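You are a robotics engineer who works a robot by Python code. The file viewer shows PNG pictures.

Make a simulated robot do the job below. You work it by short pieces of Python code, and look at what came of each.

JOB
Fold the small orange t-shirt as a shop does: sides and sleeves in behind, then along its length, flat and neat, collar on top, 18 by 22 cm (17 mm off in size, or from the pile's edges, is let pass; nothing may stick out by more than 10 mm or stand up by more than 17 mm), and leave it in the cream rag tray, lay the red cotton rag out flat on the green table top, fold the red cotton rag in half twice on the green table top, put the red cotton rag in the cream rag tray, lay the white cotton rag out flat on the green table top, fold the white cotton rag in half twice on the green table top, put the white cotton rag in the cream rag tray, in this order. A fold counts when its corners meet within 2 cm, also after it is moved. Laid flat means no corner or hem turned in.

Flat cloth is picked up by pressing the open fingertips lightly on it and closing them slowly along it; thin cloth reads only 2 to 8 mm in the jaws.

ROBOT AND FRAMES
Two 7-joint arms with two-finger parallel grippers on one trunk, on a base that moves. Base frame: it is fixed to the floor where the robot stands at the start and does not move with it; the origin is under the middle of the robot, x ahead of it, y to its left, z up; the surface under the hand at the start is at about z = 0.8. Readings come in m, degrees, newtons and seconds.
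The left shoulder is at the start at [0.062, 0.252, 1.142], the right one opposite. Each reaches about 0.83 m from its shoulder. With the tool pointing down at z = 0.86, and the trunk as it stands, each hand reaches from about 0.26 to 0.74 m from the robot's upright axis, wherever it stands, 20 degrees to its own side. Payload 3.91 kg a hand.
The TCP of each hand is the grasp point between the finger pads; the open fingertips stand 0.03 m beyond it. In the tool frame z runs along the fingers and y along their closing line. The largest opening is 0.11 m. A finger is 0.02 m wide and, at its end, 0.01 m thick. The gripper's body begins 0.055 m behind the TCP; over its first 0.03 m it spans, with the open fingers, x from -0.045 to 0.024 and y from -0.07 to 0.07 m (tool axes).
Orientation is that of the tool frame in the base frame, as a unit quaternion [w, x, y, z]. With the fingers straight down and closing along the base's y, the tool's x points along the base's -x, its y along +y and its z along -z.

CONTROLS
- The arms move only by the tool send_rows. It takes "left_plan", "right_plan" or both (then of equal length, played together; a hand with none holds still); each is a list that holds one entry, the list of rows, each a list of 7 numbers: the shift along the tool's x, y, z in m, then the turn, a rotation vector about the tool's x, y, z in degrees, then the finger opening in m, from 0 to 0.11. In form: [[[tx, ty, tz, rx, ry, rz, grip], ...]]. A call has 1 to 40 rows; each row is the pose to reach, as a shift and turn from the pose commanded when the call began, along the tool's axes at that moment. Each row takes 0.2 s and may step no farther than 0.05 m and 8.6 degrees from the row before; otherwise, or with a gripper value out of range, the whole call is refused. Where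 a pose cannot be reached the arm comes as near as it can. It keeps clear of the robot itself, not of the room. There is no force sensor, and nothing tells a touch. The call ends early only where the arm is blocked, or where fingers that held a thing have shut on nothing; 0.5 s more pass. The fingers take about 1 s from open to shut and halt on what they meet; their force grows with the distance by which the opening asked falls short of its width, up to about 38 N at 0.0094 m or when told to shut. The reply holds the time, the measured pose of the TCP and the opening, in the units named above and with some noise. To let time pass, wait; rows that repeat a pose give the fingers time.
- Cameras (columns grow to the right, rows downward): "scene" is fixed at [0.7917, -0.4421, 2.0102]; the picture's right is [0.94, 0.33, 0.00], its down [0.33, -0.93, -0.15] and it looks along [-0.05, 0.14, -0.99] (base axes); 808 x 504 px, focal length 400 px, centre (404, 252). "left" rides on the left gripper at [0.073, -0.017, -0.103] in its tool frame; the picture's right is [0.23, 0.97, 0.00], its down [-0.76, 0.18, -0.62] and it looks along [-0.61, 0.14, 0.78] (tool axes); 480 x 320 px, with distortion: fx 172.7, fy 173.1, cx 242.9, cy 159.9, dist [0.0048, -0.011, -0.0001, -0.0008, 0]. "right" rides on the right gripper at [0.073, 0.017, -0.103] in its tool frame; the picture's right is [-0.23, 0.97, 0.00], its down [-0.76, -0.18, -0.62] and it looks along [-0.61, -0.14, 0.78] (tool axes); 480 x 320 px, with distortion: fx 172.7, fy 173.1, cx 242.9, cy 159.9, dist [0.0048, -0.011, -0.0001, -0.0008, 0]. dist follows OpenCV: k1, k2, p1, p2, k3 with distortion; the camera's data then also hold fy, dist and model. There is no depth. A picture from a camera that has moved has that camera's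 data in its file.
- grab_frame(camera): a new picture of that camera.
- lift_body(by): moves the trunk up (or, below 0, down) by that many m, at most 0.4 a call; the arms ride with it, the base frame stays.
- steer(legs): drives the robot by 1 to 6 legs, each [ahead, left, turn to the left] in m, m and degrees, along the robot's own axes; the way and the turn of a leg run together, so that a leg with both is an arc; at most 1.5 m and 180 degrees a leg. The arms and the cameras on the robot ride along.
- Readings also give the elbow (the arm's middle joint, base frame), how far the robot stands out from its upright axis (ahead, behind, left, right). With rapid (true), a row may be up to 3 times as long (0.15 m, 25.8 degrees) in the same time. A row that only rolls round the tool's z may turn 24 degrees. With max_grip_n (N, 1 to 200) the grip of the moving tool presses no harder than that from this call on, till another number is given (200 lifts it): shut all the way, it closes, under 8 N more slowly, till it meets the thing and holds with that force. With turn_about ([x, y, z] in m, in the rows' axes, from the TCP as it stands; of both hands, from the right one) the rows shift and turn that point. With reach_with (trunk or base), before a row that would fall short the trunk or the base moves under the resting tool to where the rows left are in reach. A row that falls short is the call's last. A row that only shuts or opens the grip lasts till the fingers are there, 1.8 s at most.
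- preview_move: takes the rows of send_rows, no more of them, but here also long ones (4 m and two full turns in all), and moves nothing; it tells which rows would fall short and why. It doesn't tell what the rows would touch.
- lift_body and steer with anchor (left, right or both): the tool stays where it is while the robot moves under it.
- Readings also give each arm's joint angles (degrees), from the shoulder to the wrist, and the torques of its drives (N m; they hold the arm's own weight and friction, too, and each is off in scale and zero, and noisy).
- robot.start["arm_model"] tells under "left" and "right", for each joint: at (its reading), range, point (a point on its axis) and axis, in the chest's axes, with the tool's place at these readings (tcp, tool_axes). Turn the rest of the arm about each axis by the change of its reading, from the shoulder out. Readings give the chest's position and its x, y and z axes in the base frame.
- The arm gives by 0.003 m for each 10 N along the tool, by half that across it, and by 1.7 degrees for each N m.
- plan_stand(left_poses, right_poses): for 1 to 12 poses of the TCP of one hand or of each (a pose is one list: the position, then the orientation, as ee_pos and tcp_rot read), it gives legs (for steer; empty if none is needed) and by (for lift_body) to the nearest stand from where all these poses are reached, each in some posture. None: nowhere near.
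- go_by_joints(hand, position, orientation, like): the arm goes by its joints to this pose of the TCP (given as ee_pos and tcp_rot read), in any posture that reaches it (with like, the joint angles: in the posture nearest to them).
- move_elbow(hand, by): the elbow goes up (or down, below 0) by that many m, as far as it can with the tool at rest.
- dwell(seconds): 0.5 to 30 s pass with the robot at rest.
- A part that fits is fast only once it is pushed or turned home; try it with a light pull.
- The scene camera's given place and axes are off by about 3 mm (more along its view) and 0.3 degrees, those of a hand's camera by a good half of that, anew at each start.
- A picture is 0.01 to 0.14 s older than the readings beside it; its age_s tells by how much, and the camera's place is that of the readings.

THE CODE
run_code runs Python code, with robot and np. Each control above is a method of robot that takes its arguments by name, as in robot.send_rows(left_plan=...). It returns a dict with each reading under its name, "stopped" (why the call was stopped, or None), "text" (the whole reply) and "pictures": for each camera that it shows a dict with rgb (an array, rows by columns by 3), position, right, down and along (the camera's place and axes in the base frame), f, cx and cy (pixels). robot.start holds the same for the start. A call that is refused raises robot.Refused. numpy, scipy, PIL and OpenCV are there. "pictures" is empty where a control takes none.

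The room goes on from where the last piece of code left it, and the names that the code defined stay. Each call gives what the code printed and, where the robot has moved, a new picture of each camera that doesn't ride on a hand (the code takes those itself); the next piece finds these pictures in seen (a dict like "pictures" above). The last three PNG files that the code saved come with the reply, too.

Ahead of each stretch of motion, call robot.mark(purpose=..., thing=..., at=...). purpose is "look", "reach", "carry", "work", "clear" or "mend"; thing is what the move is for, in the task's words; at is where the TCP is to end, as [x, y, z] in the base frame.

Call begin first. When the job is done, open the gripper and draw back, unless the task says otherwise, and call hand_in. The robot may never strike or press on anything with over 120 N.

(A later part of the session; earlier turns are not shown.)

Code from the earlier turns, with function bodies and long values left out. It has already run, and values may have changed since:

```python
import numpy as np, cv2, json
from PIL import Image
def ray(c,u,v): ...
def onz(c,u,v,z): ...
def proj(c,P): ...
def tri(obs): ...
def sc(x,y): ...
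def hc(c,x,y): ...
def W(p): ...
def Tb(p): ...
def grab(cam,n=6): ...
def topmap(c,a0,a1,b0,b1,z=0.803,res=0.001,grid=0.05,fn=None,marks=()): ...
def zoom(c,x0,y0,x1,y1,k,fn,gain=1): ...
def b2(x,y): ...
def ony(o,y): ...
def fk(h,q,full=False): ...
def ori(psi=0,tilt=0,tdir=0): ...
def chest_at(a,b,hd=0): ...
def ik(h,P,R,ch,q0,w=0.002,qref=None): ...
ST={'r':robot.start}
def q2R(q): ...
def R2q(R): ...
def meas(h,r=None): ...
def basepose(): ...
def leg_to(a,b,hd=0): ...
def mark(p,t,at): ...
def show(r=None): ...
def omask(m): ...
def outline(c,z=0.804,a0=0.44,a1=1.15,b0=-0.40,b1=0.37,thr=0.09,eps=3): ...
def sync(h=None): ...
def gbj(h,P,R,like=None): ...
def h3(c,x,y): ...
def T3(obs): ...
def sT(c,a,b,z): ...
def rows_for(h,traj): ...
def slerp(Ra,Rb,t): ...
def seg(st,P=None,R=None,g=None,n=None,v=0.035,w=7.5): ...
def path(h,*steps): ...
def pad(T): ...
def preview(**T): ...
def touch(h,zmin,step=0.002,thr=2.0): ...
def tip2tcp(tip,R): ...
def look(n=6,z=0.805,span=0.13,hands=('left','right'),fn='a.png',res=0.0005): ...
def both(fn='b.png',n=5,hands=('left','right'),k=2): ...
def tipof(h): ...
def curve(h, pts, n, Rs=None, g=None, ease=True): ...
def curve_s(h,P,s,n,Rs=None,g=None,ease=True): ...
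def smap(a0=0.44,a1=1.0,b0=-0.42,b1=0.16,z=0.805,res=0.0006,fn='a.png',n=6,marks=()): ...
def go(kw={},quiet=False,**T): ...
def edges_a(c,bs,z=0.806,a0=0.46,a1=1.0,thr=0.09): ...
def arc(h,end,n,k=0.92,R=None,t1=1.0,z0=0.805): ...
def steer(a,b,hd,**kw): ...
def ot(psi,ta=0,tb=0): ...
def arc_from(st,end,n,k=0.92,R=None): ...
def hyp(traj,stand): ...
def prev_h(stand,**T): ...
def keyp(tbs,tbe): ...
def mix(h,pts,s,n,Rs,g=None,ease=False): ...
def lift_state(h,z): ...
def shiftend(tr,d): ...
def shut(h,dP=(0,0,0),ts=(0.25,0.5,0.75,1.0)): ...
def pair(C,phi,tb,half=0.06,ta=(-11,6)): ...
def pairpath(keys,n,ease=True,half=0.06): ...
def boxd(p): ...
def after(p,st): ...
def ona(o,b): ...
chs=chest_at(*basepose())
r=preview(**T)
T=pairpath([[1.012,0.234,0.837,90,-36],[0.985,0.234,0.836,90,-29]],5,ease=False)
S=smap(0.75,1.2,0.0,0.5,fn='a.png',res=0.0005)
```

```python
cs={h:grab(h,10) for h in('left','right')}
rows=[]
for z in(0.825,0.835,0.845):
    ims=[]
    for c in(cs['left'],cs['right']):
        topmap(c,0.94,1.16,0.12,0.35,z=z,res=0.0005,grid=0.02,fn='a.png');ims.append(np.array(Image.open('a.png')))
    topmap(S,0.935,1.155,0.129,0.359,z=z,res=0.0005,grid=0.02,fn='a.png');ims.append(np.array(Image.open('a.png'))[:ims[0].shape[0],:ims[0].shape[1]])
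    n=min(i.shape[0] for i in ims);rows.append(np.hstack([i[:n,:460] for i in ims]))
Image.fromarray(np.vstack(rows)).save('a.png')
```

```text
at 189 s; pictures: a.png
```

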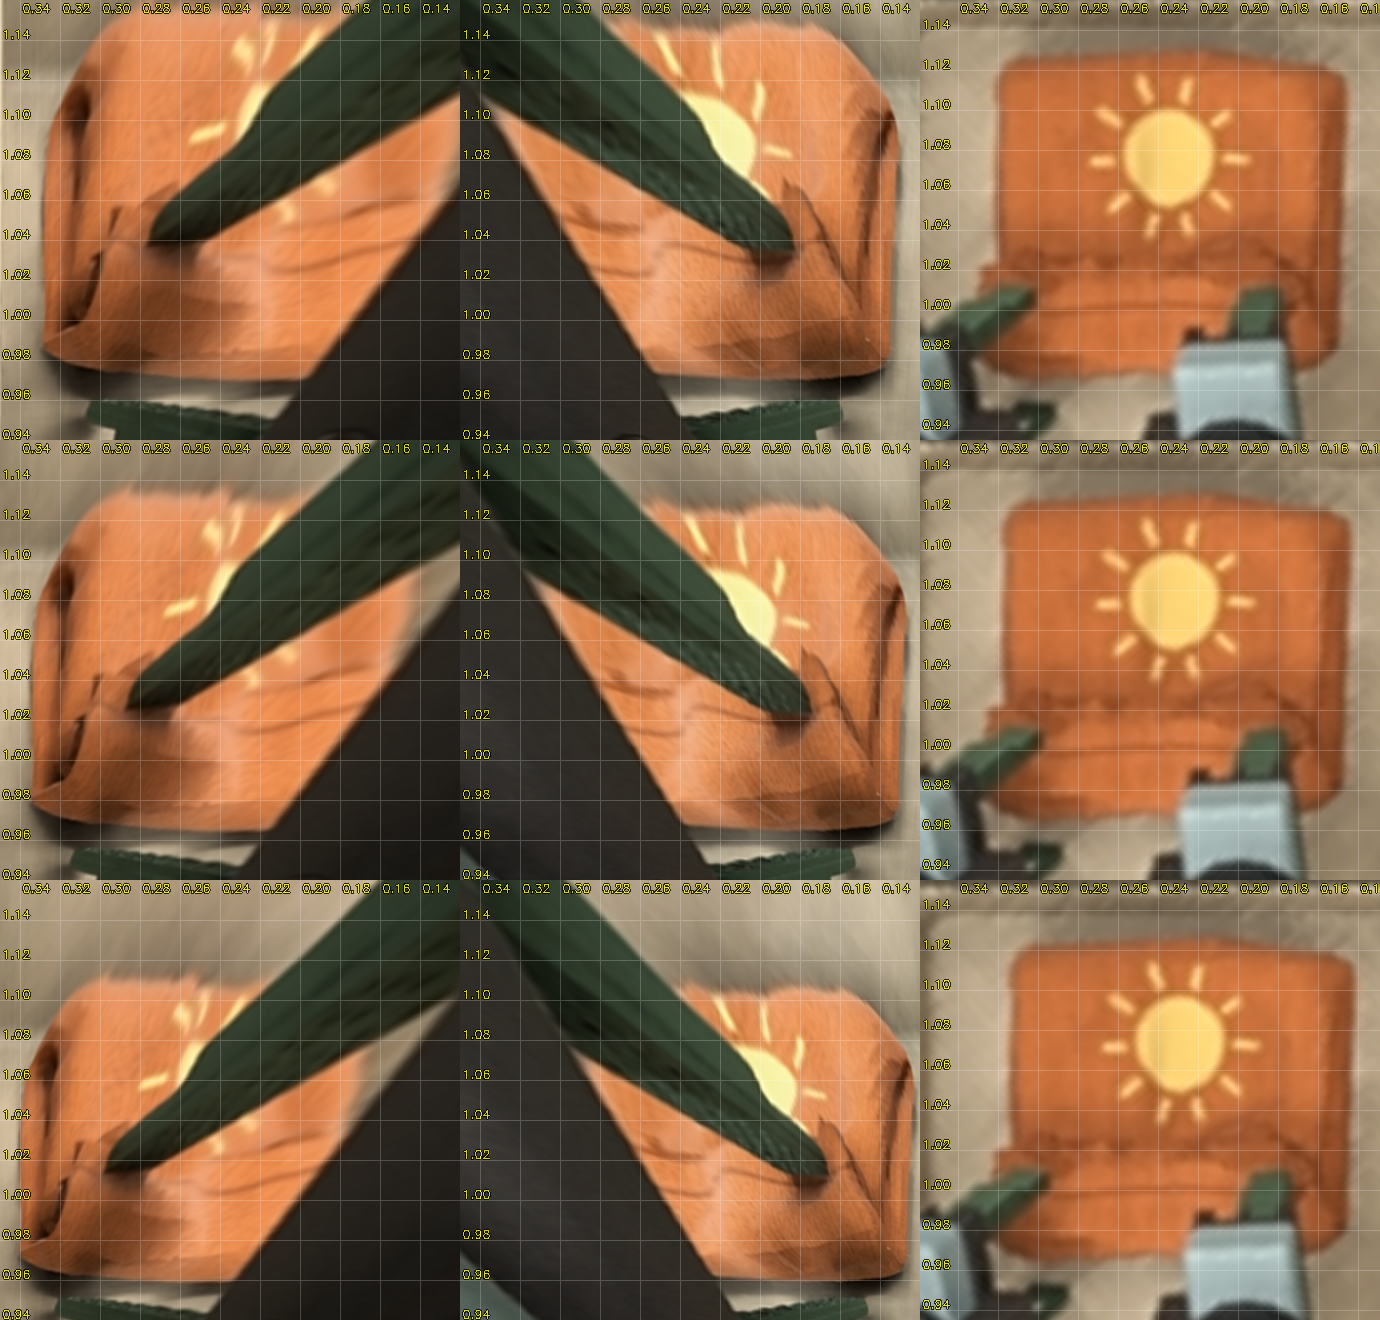

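```python
T=pairpath([[0.985,0.234,0.836,90,-29],[0.985,0.234,0.872,90,-30],[1.045,0.232,0.875,90,-44],[1.056,0.232,0.838,90,-48]],12,ease=False)
gs=[0.052,0.052,0.045,0.03,0.015,0.003]+[0.003]*6
for h in T:
    for i,x in enumerate(T[h]): x[2]=gs[i]
r=preview(**T)
if 'every row' in r['text']:
    mark('work','small orange t-shirt',T['left'][-1][0])
    go(**T);cs=both(k=3);print(Tb(ST['r']['left_elbow']))
    S=smap(0.75,1.2,0.0,0.5,fn='a.png',res=0.0005)
```

```text
right hand would fall short: row 12 (row 12: the arm is stretched; short by 0.018 m and 1.0 degrees; the last pose is in reach with the trunk moved by -0.05 m; with reach_with the robot looks for a place from which the rows are in reach)
at 189 s; pictures: scene
```

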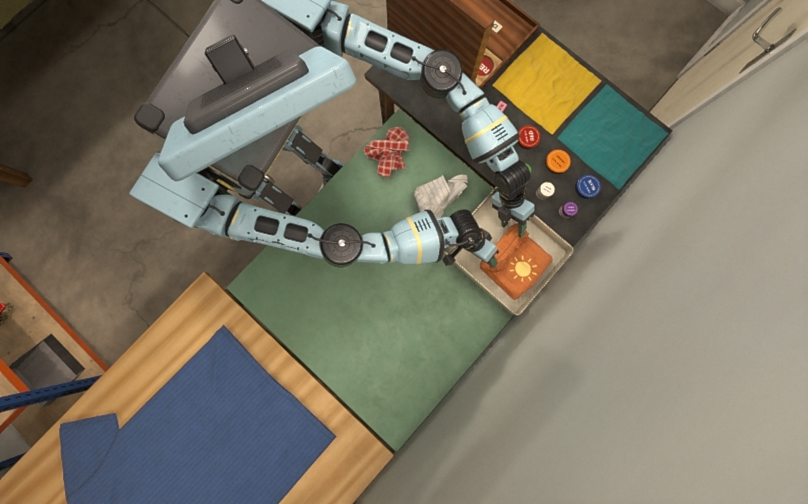

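```python
def Rp(h,tb,ta): return pair([0,0,0],90,tb,ta=(ta,ta))[h][1]
tl=mix('left',[[0.985,0.294,0.872],[1.045,0.290,0.875],[1.054,0.290,0.838]],[0.25,0.7,1],12,[Rp('left',-30,-11),Rp('left',-42,-8),Rp('left',-45,-8)])
tr=mix('right',[[0.985,0.174,0.872],[1.045,0.178,0.875],[1.054,0.178,0.839]],[0.25,0.7,1],12,[Rp('right',-30,8),Rp('right',-42,20),Rp('right',-46,22)])
for t in(tl,tr):
    for i,x in enumerate(t): x[2]=gs[i]
r=preview(left=tl,right=tr)
if 'every row' in r['text']:
    mark('work','small orange t-shirt',tl[-1][0])
    go(left=tl,right=tr);cs=both(k=3);print(Tb(ST['r']['left_elbow']))
    S=smap(0.75,1.2,0.0,0.5,fn='a.png',res=0.0005)
```

```text
every row is in reach
left t 192.3 tip [1.0537 0.2897 0.8384] err mm [-0.3 -0.2  0.4] deg [-0.1 -0.1  0. ] open 0.0017 q [103   2 -95  19 102 -31 -96] tq [24.14, 0.08, 2.6, -0.23]
right t 192.3 tip [1.0539 0.1779 0.8397] err mm [-0.1 -0.1  0.8] deg [-0.1  0.1  0. ] open 0.0022 q [102  -2 -95  35  52 -33 -26] tq [17.62, -1.81, 4.53, -0.58]
[0.6004 0.3105 1.0672]
at 192 s; pictures: scene, b.png, a.png
```

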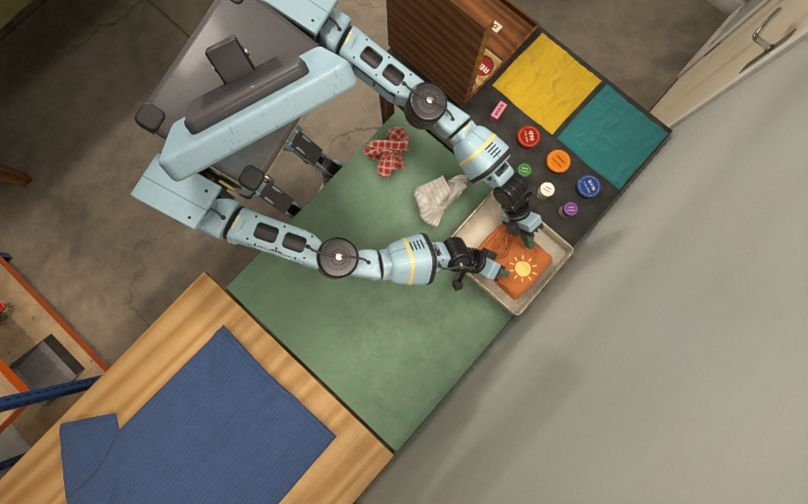

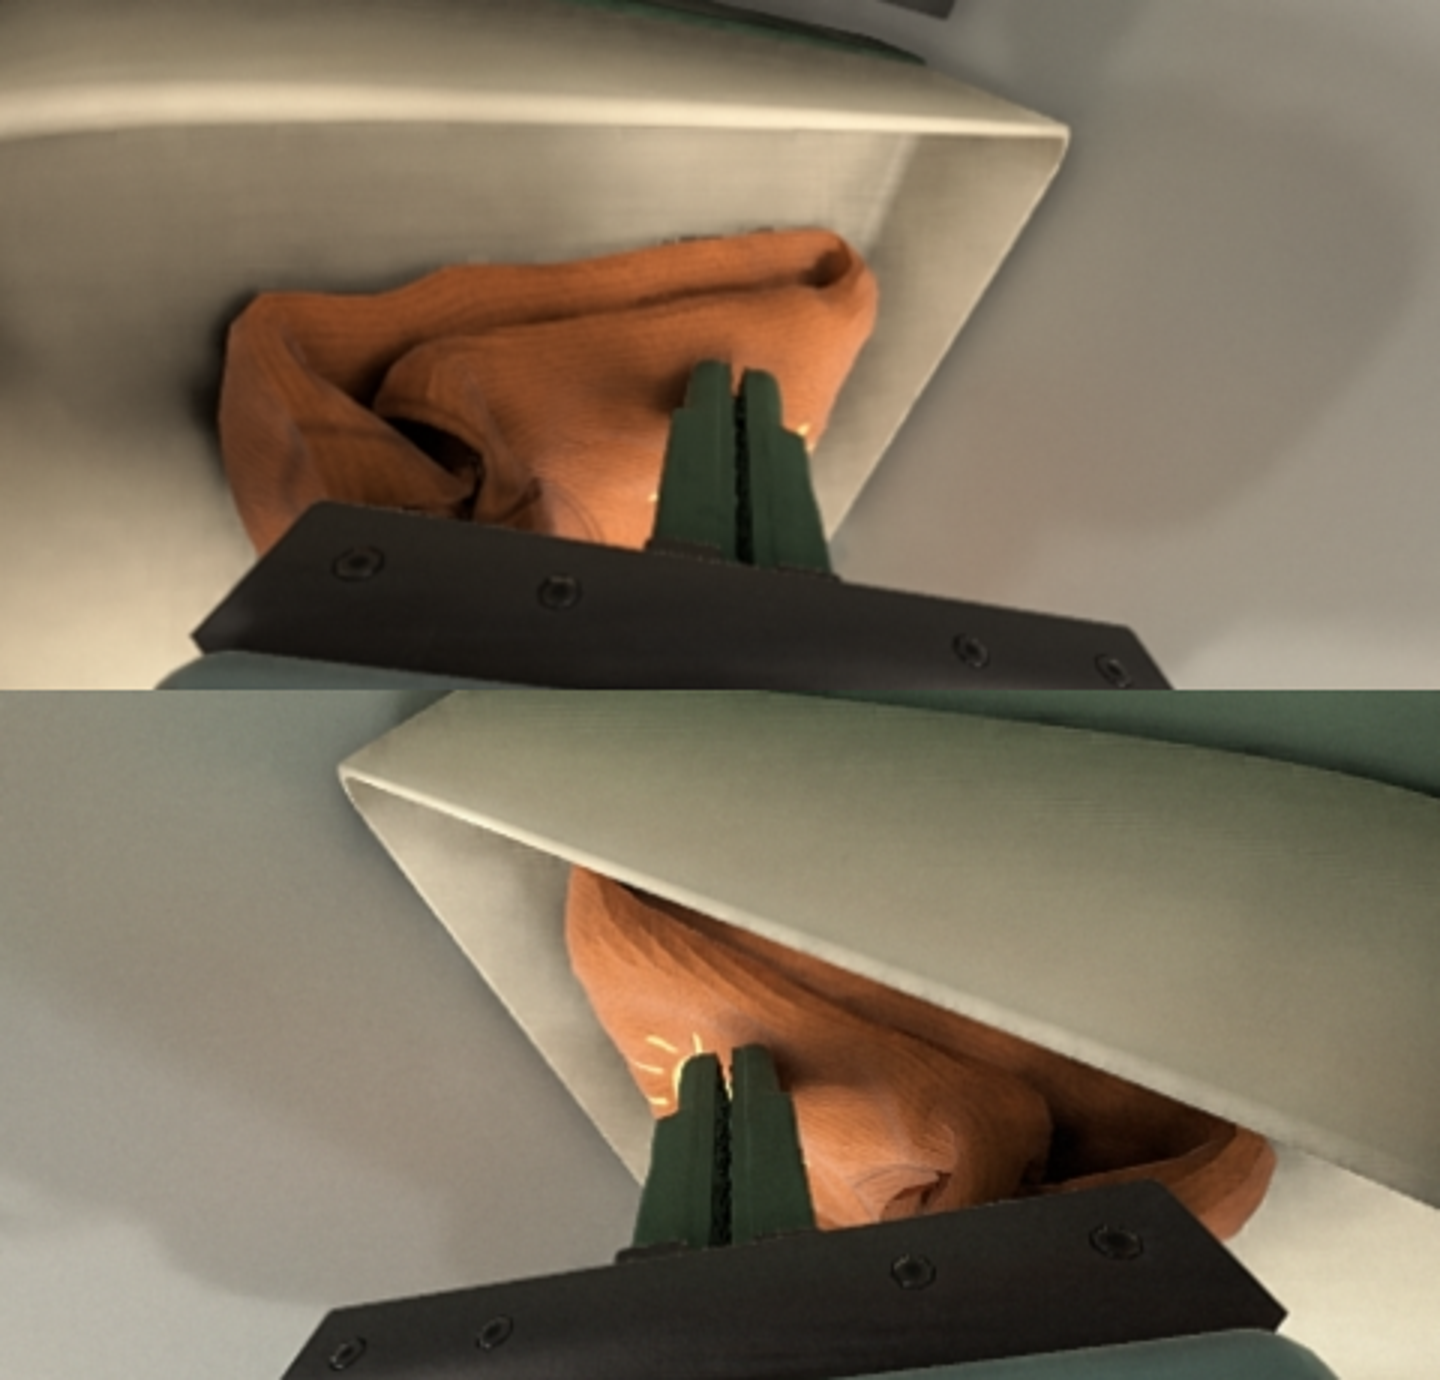

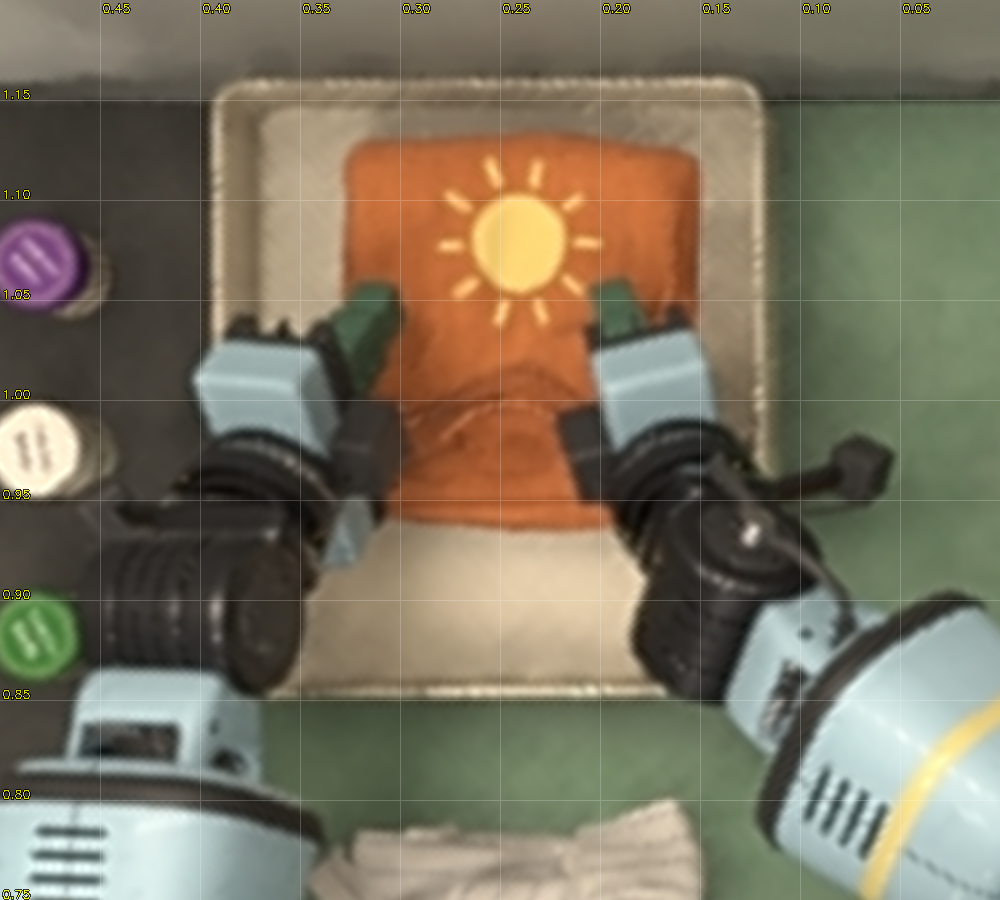

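```python
tl=mix('left',[[1.0,0.294,0.837],[0.955,0.297,0.833],[0.915,0.297,0.828]],[0.38,0.7,1],16,[Rp('left',-33,-9),Rp('left',-21,-10),Rp('left',-10,-10)])
tr=mix('right',[[1.0,0.172,0.838],[0.955,0.168,0.833],[0.915,0.168,0.828]],[0.38,0.7,1],16,[Rp('right',-33,15),Rp('right',-21,11),Rp('right',-10,9)])
r=preview(left=tl,right=tr)
if 'every row' in r['text']:
    mark('work','small orange t-shirt',tl[-1][0])
    go(left=tl[:9],right=tr[:9]);cs=both(k=3);print(Tb(ST['r']['left_elbow']))
    S=smap(0.75,1.2,0.0,0.5,fn='a.png',res=0.0005)
```

```text
every row is in reach
left t 194.5 tip [0.9743 0.2953 0.8352] err mm [ 0.1 -0.9  0.1] deg [-0.1 -0.2  0.1] open 0.0017 q [ 111   15 -106   46  102  -46  -78] tq [24.43, 1.02, 5.52, -1.37]
right t 194.5 tip [0.9733 0.169  0.8356] err mm [-0.9 -0.2 -0. ] deg [ 0.2 -0.2  0. ] open 0.0022 q [105   0 -93  48  65 -58 -23] tq [17.85, -2.01, 5.69, -0.14]
[0.5846 0.3853 1.1088]
at 195 s; pictures: scene, b.png, a.png
```

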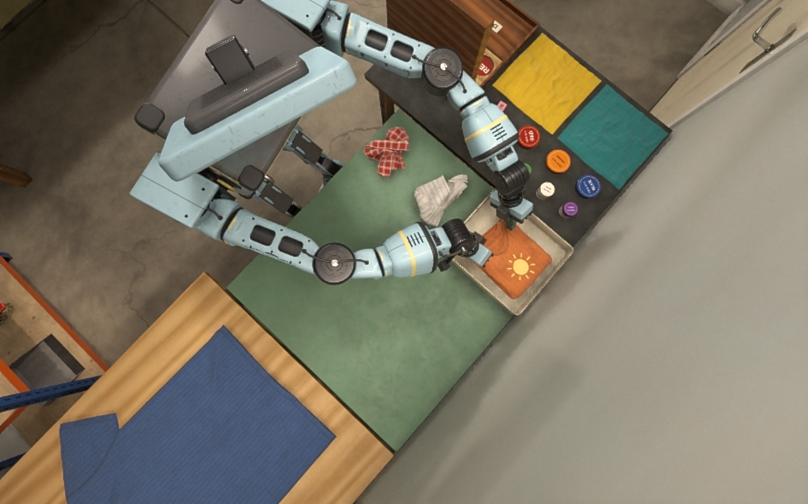

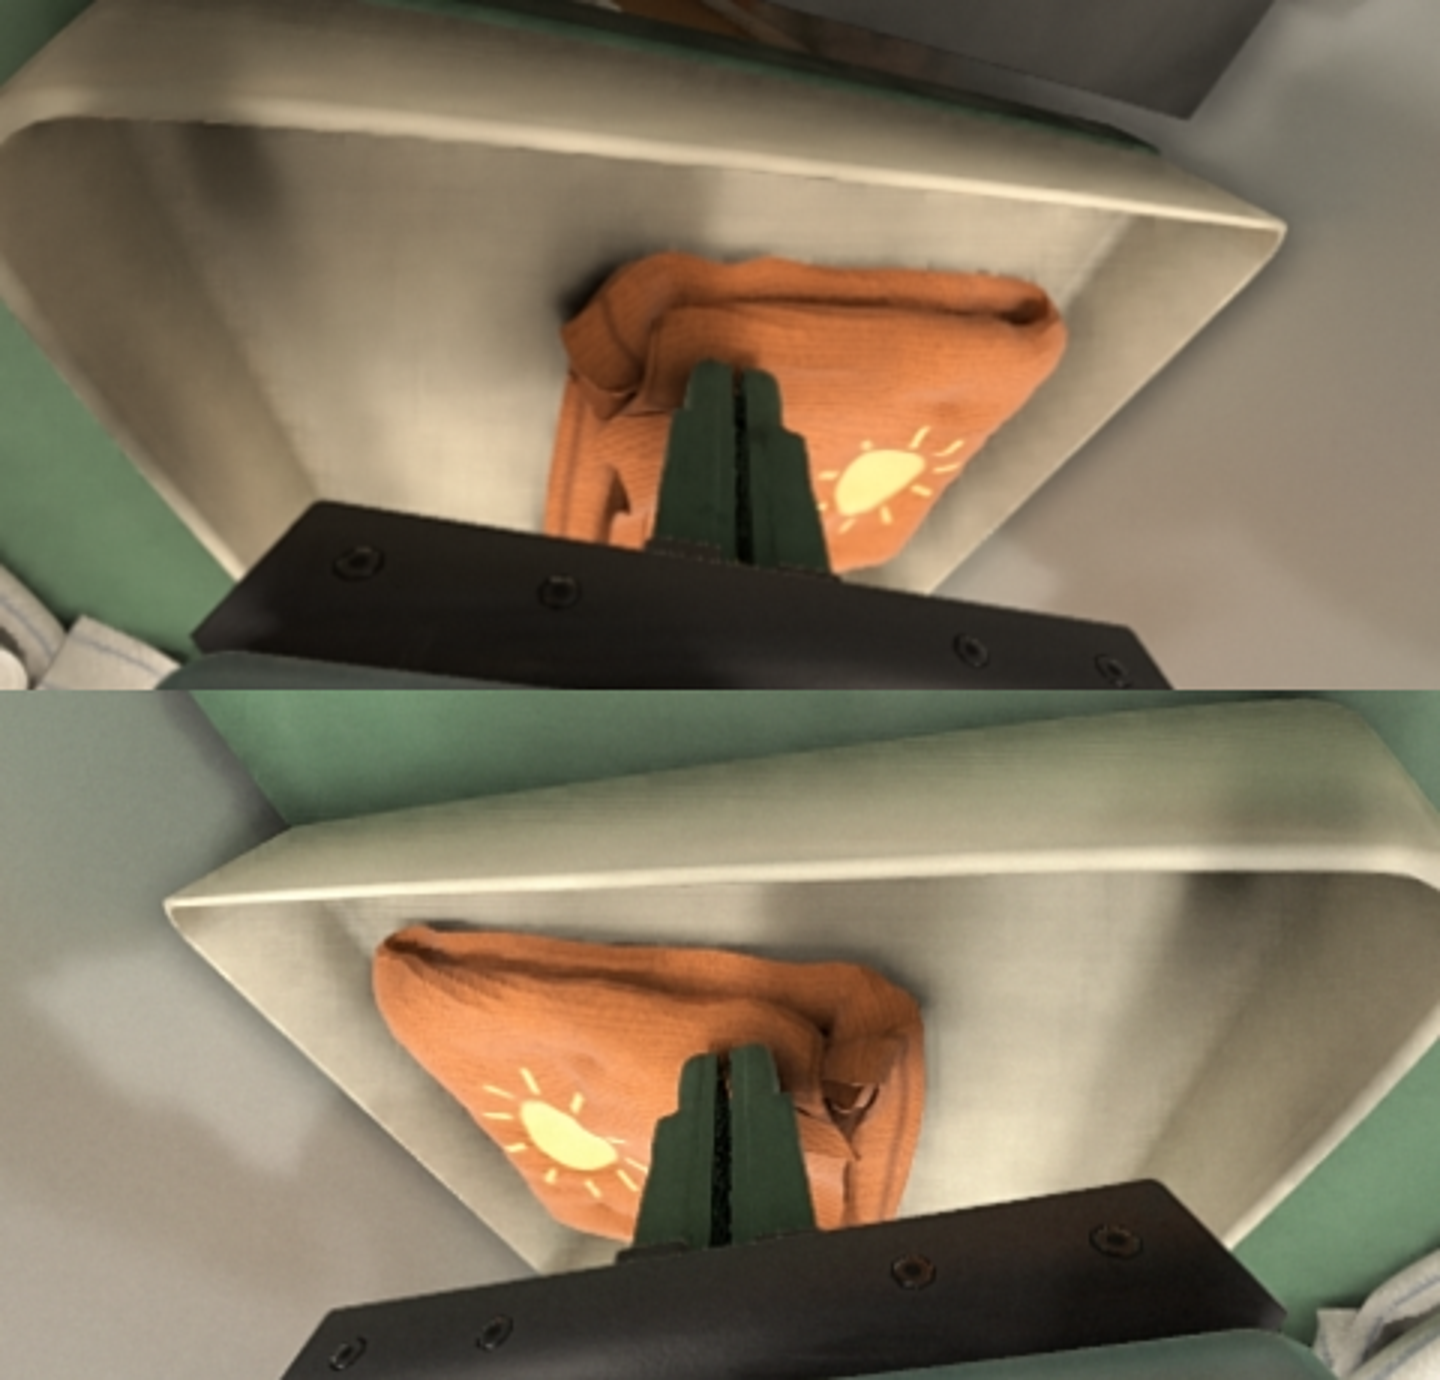

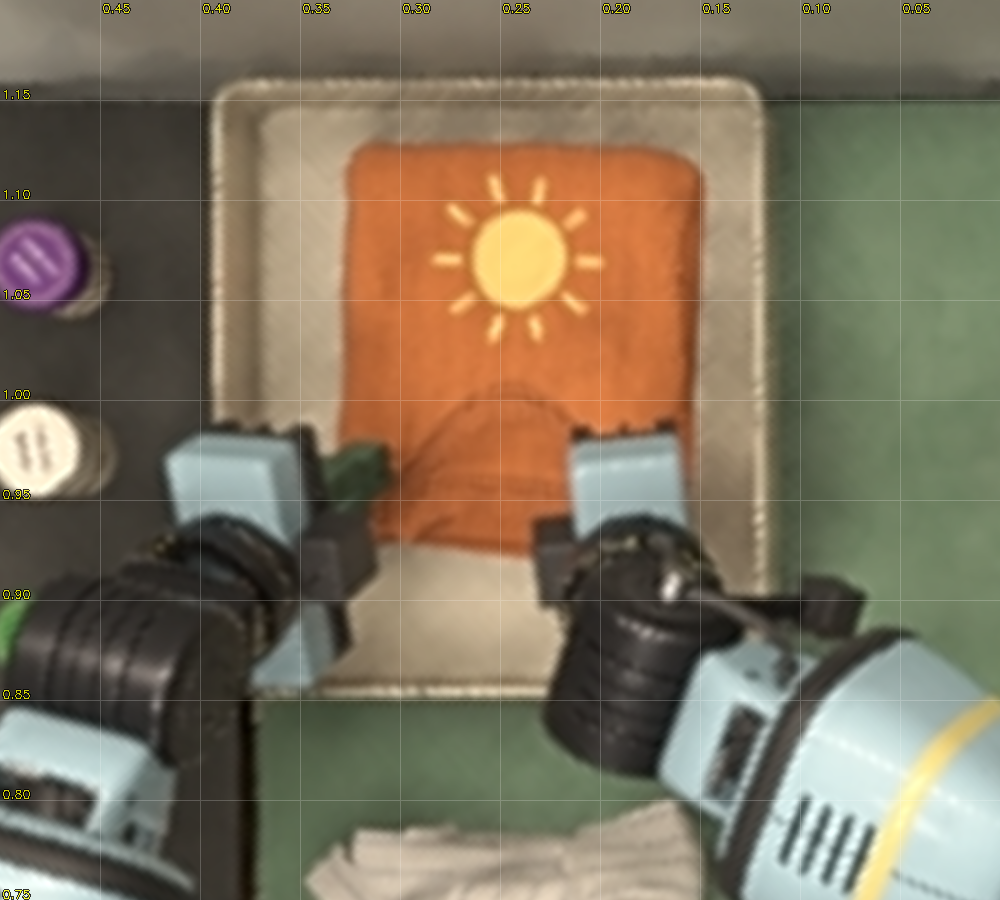

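```python
go(left=tl[9:],right=tr[9:]);cs=both(k=3);print(Tb(ST['r']['left_elbow']))
S=smap(0.75,1.2,0.0,0.5,fn='a.png',res=0.0005)
```

```text
left t 200.2 tip [0.9149 0.2963 0.8279] err mm [-0.  -0.7 -0.1] deg [-0.   0.  -0.1] open 0.0017 q [ 113   16 -108   47  109  -62  -78] tq [23.61, 1.17, 5.5, -1.5]
right t 200.2 tip [0.9145 0.1686 0.8283] err mm [-0.6  0.6  0.3] deg [ 0.  -0.1  0.1] open 0.0024 q [105  -2 -90  45  78 -70 -28] tq [17.64, -1.38, 5.22, -0.06]
[0.5846 0.3885 1.119 ]
at 200 s; pictures: scene, b.png, a.png
```

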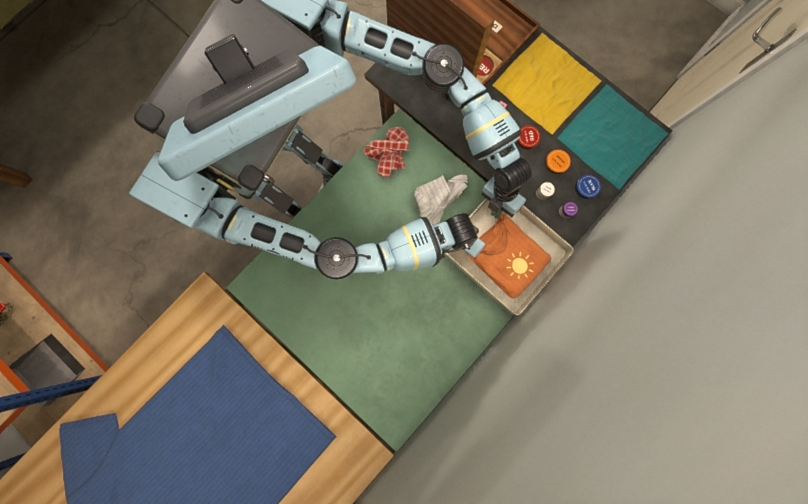

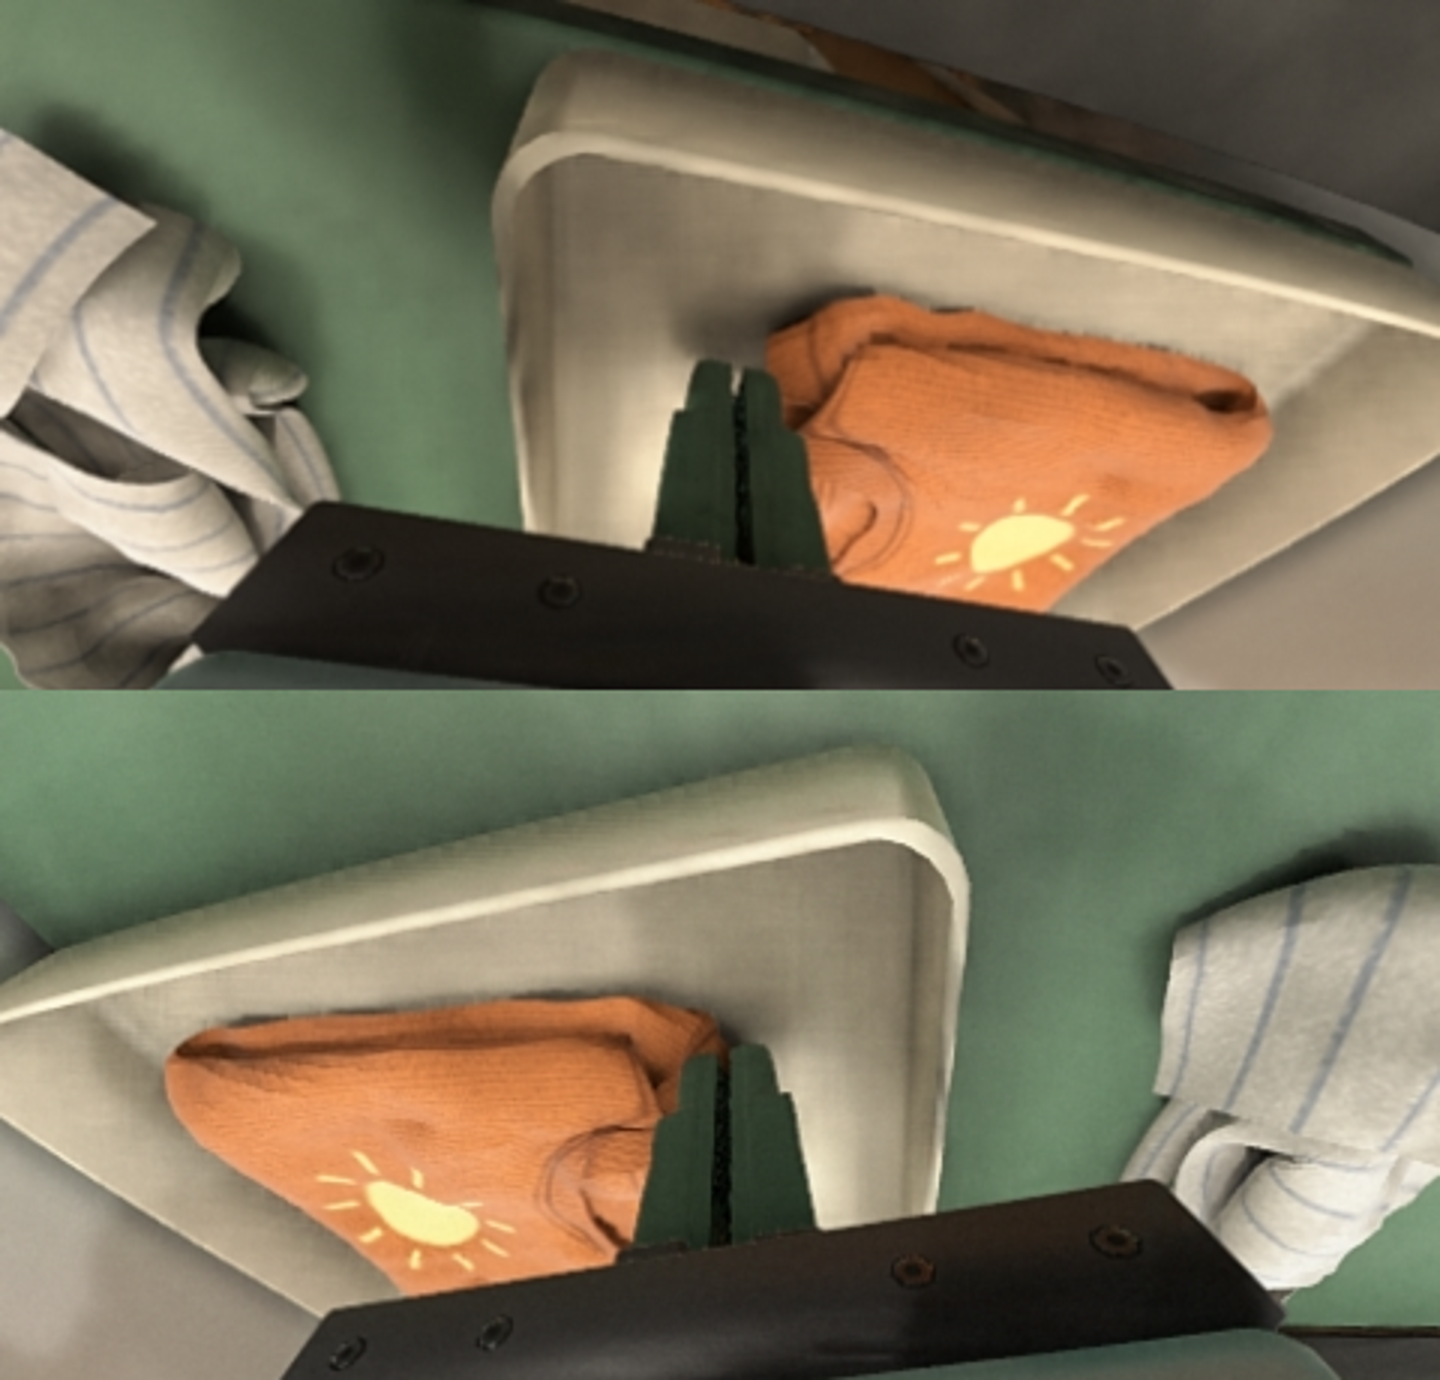

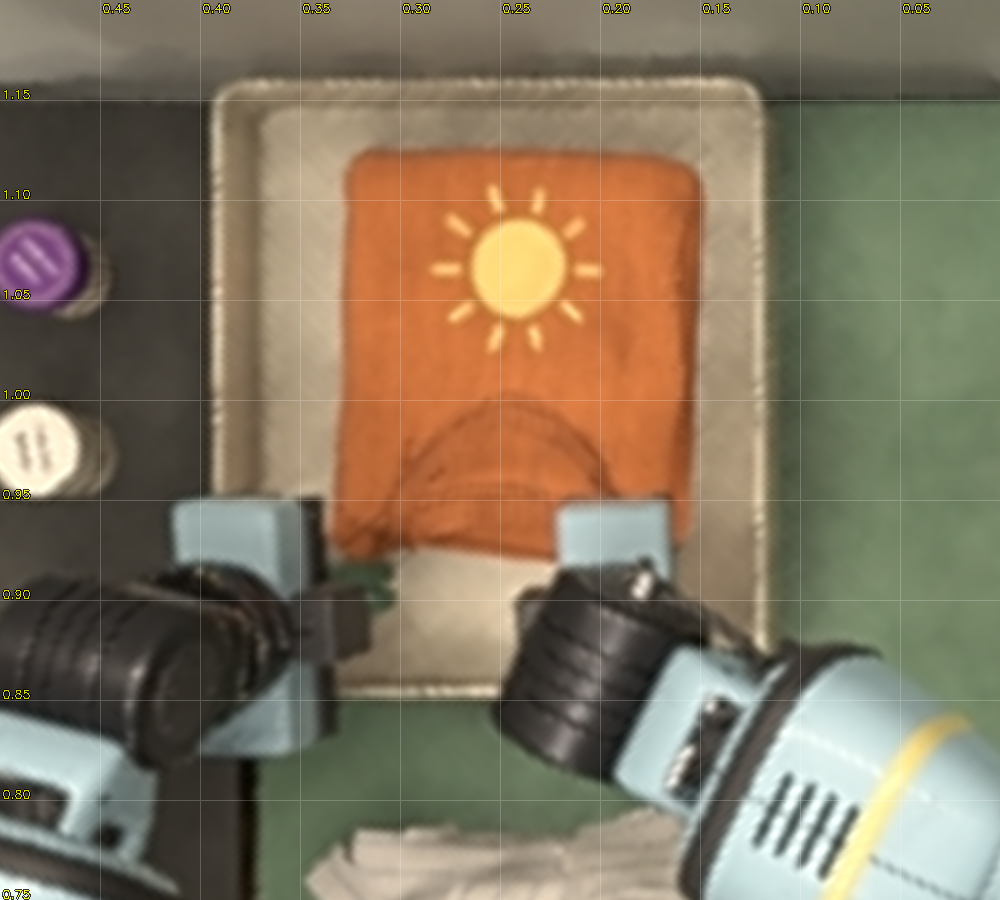

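```python
mark('clear','small orange t-shirt',[0.90,0.297,0.92])
tl=mix('left',[[0.905,0.297,0.85],[0.90,0.297,0.895]],[0.35,1],5,[Rp('left',-7,-10),Rp('left',-5,-10)],g=0.06)
tr=mix('right',[[0.905,0.168,0.85],[0.90,0.168,0.895]],[0.35,1],5,[Rp('right',-7,9),Rp('right',-5,9)],g=0.06)
for t in(tl,tr):
    for i,x in enumerate(t): x[2]=[0.003,0.003,0.003,0.02,0.04][i]
go(left=tl,right=tr);print(Tb(ST['r']['left_elbow']))
cs={h:grab(h,12) for h in('left','right')}
zoom(cs['left'],200,50,400,210,6,'a.png',1.1);zoom(cs['right'],80,50,280,210,6,'b.png',1.1)
S=smap(0.85,1.17,0.1,0.42,z=0.82,fn='c.png',res=0.0003,n=15)
```

```text
left t 201.8 tip [0.9006 0.2962 0.8952] err mm [ 0.5 -0.8  0.2] deg [-0.1 -0.2  0. ] open 0.0396 q [ 119   17 -105   49  110  -73  -75] tq [23.4, 0.51, 5.67, -1.66]
right t 201.8 tip [0.9    0.1677 0.8955] err mm [-0.  -0.3  0.5] deg [-0.   0.  -0.2] open 0.0403 q [110  -1 -85  48  82 -80 -27] tq [17.01, -0.3, 5.71, 0.1]
[0.5812 0.3958 1.154 ]
at 202 s; pictures: scene, a.png, b.png, c.png
```

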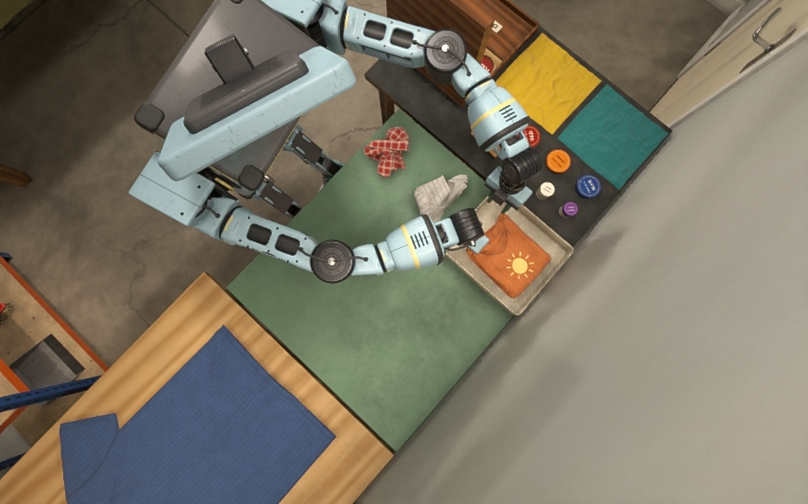

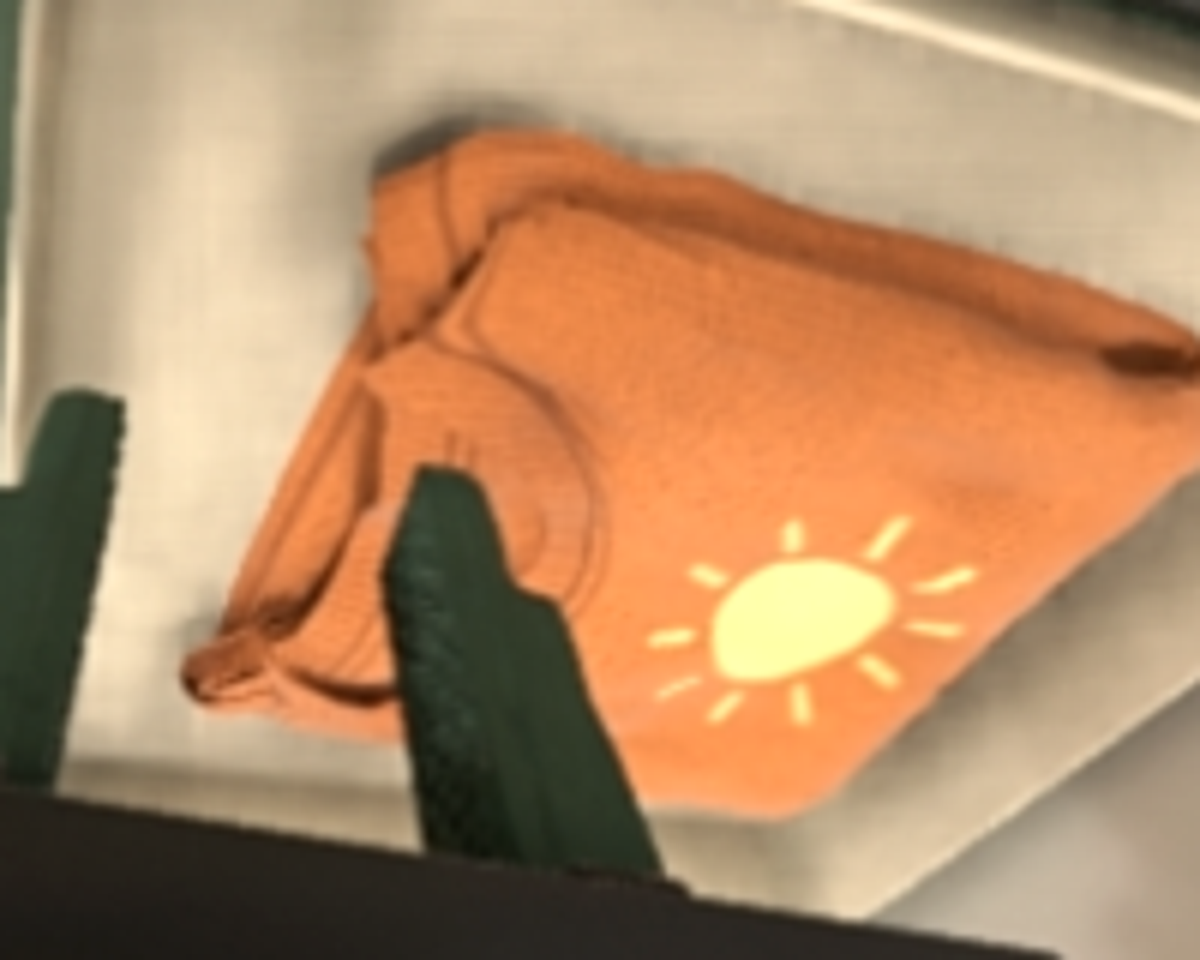

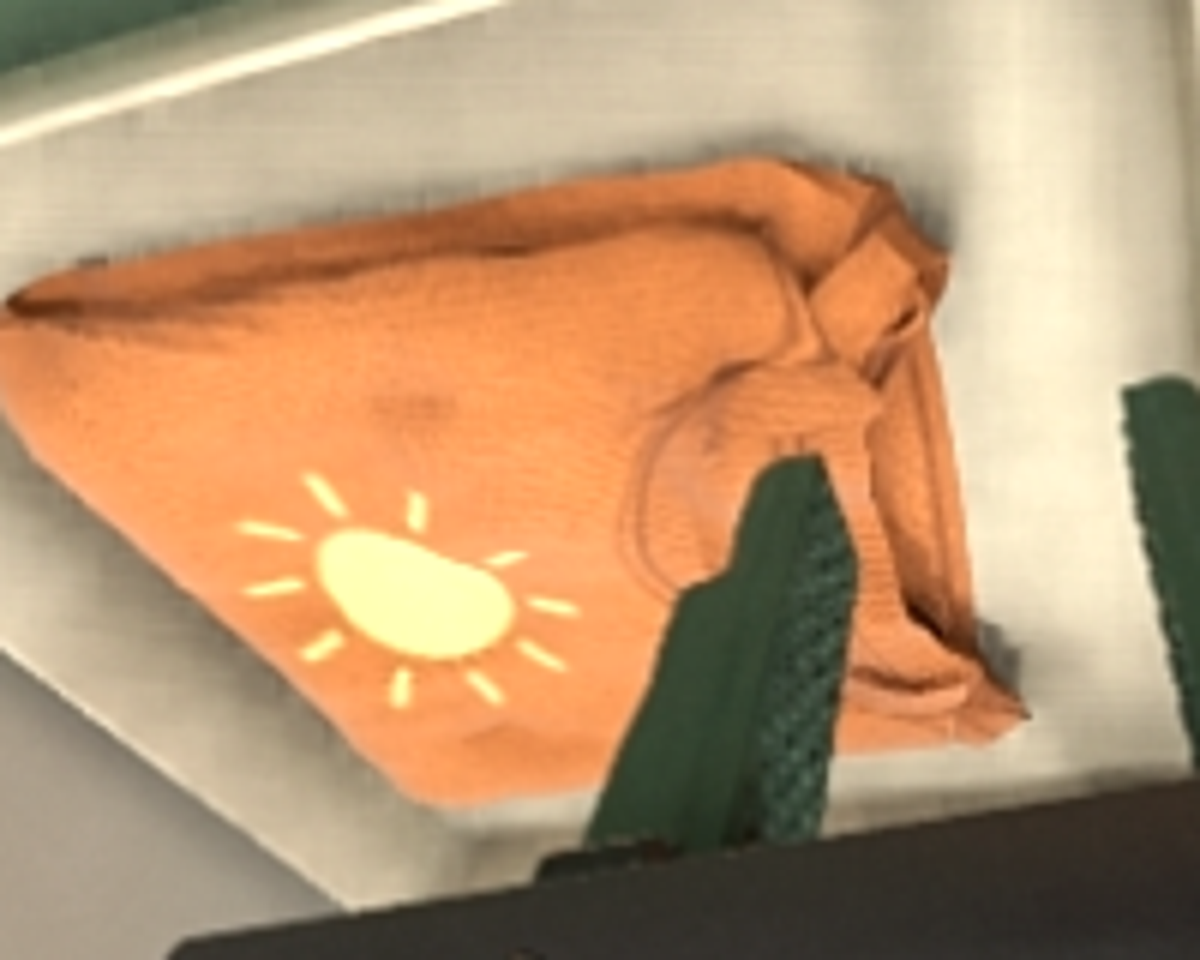

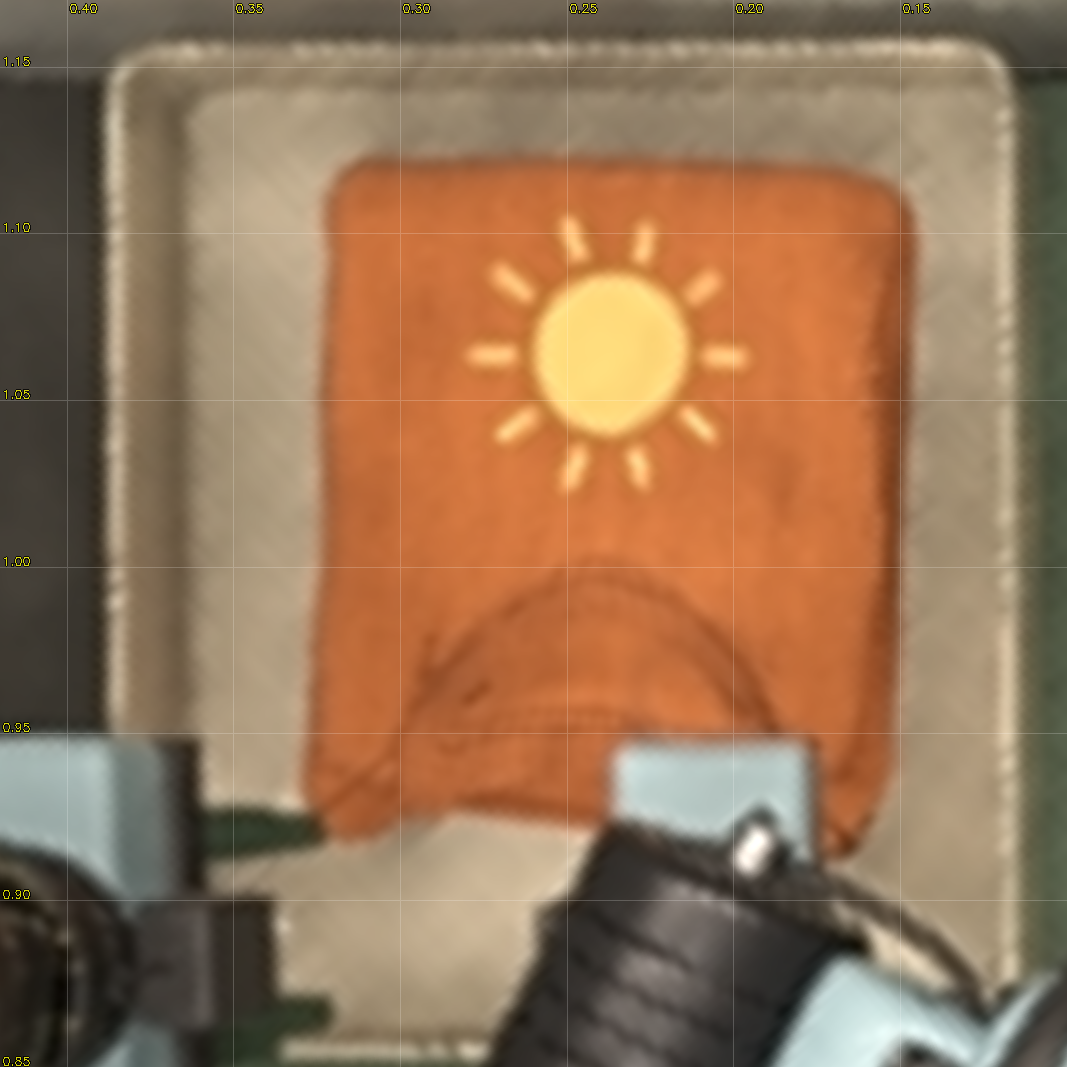

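```python
show()
cs={h:grab(h,20) for h in('left','right')}
rows=[]
for z in(0.812,0.822,0.832):
    ims=[]
    for c in(cs['left'],cs['right']):
        topmap(c,0.89,1.01,0.125,0.345,z=z,res=0.0003,grid=0.02,fn='a.png');ims.append(np.array(Image.open('a.png')))
    rows.append(np.hstack(ims))
Image.fromarray(np.vstack(rows)).save('a.png')
zoom(cs['left'],220,60,310,180,10,'b.png',1.0);zoom(cs['right'],170,65,260,185,10,'c.png',1.0)
```

```text
t 201.8 stopped None base [ 0.282 -0.011 14.1  ] chest [0.324 0.001 1.155]
  left [0.8979 0.3015 0.9246] z [ 0.09 -0.17 -0.98] x [ 0.02  0.98 -0.17] open 0.0396 q [118.6, 17.1, -105.3, 49.3, 110.0, -73.0, -75.2] elb [0.58 0.4  1.15]
  right [0.8974 0.163  0.925 ] z [ 0.09  0.16 -0.98] x [ 0.01 -0.99 -0.16] open 0.0403 q [110.2, -0.9, -85.1, 48.3, 82.1, -79.6, -27.3] elb [ 0.71 -0.13  1.12]
at 202 s; pictures: a.png, b.png, c.png
```

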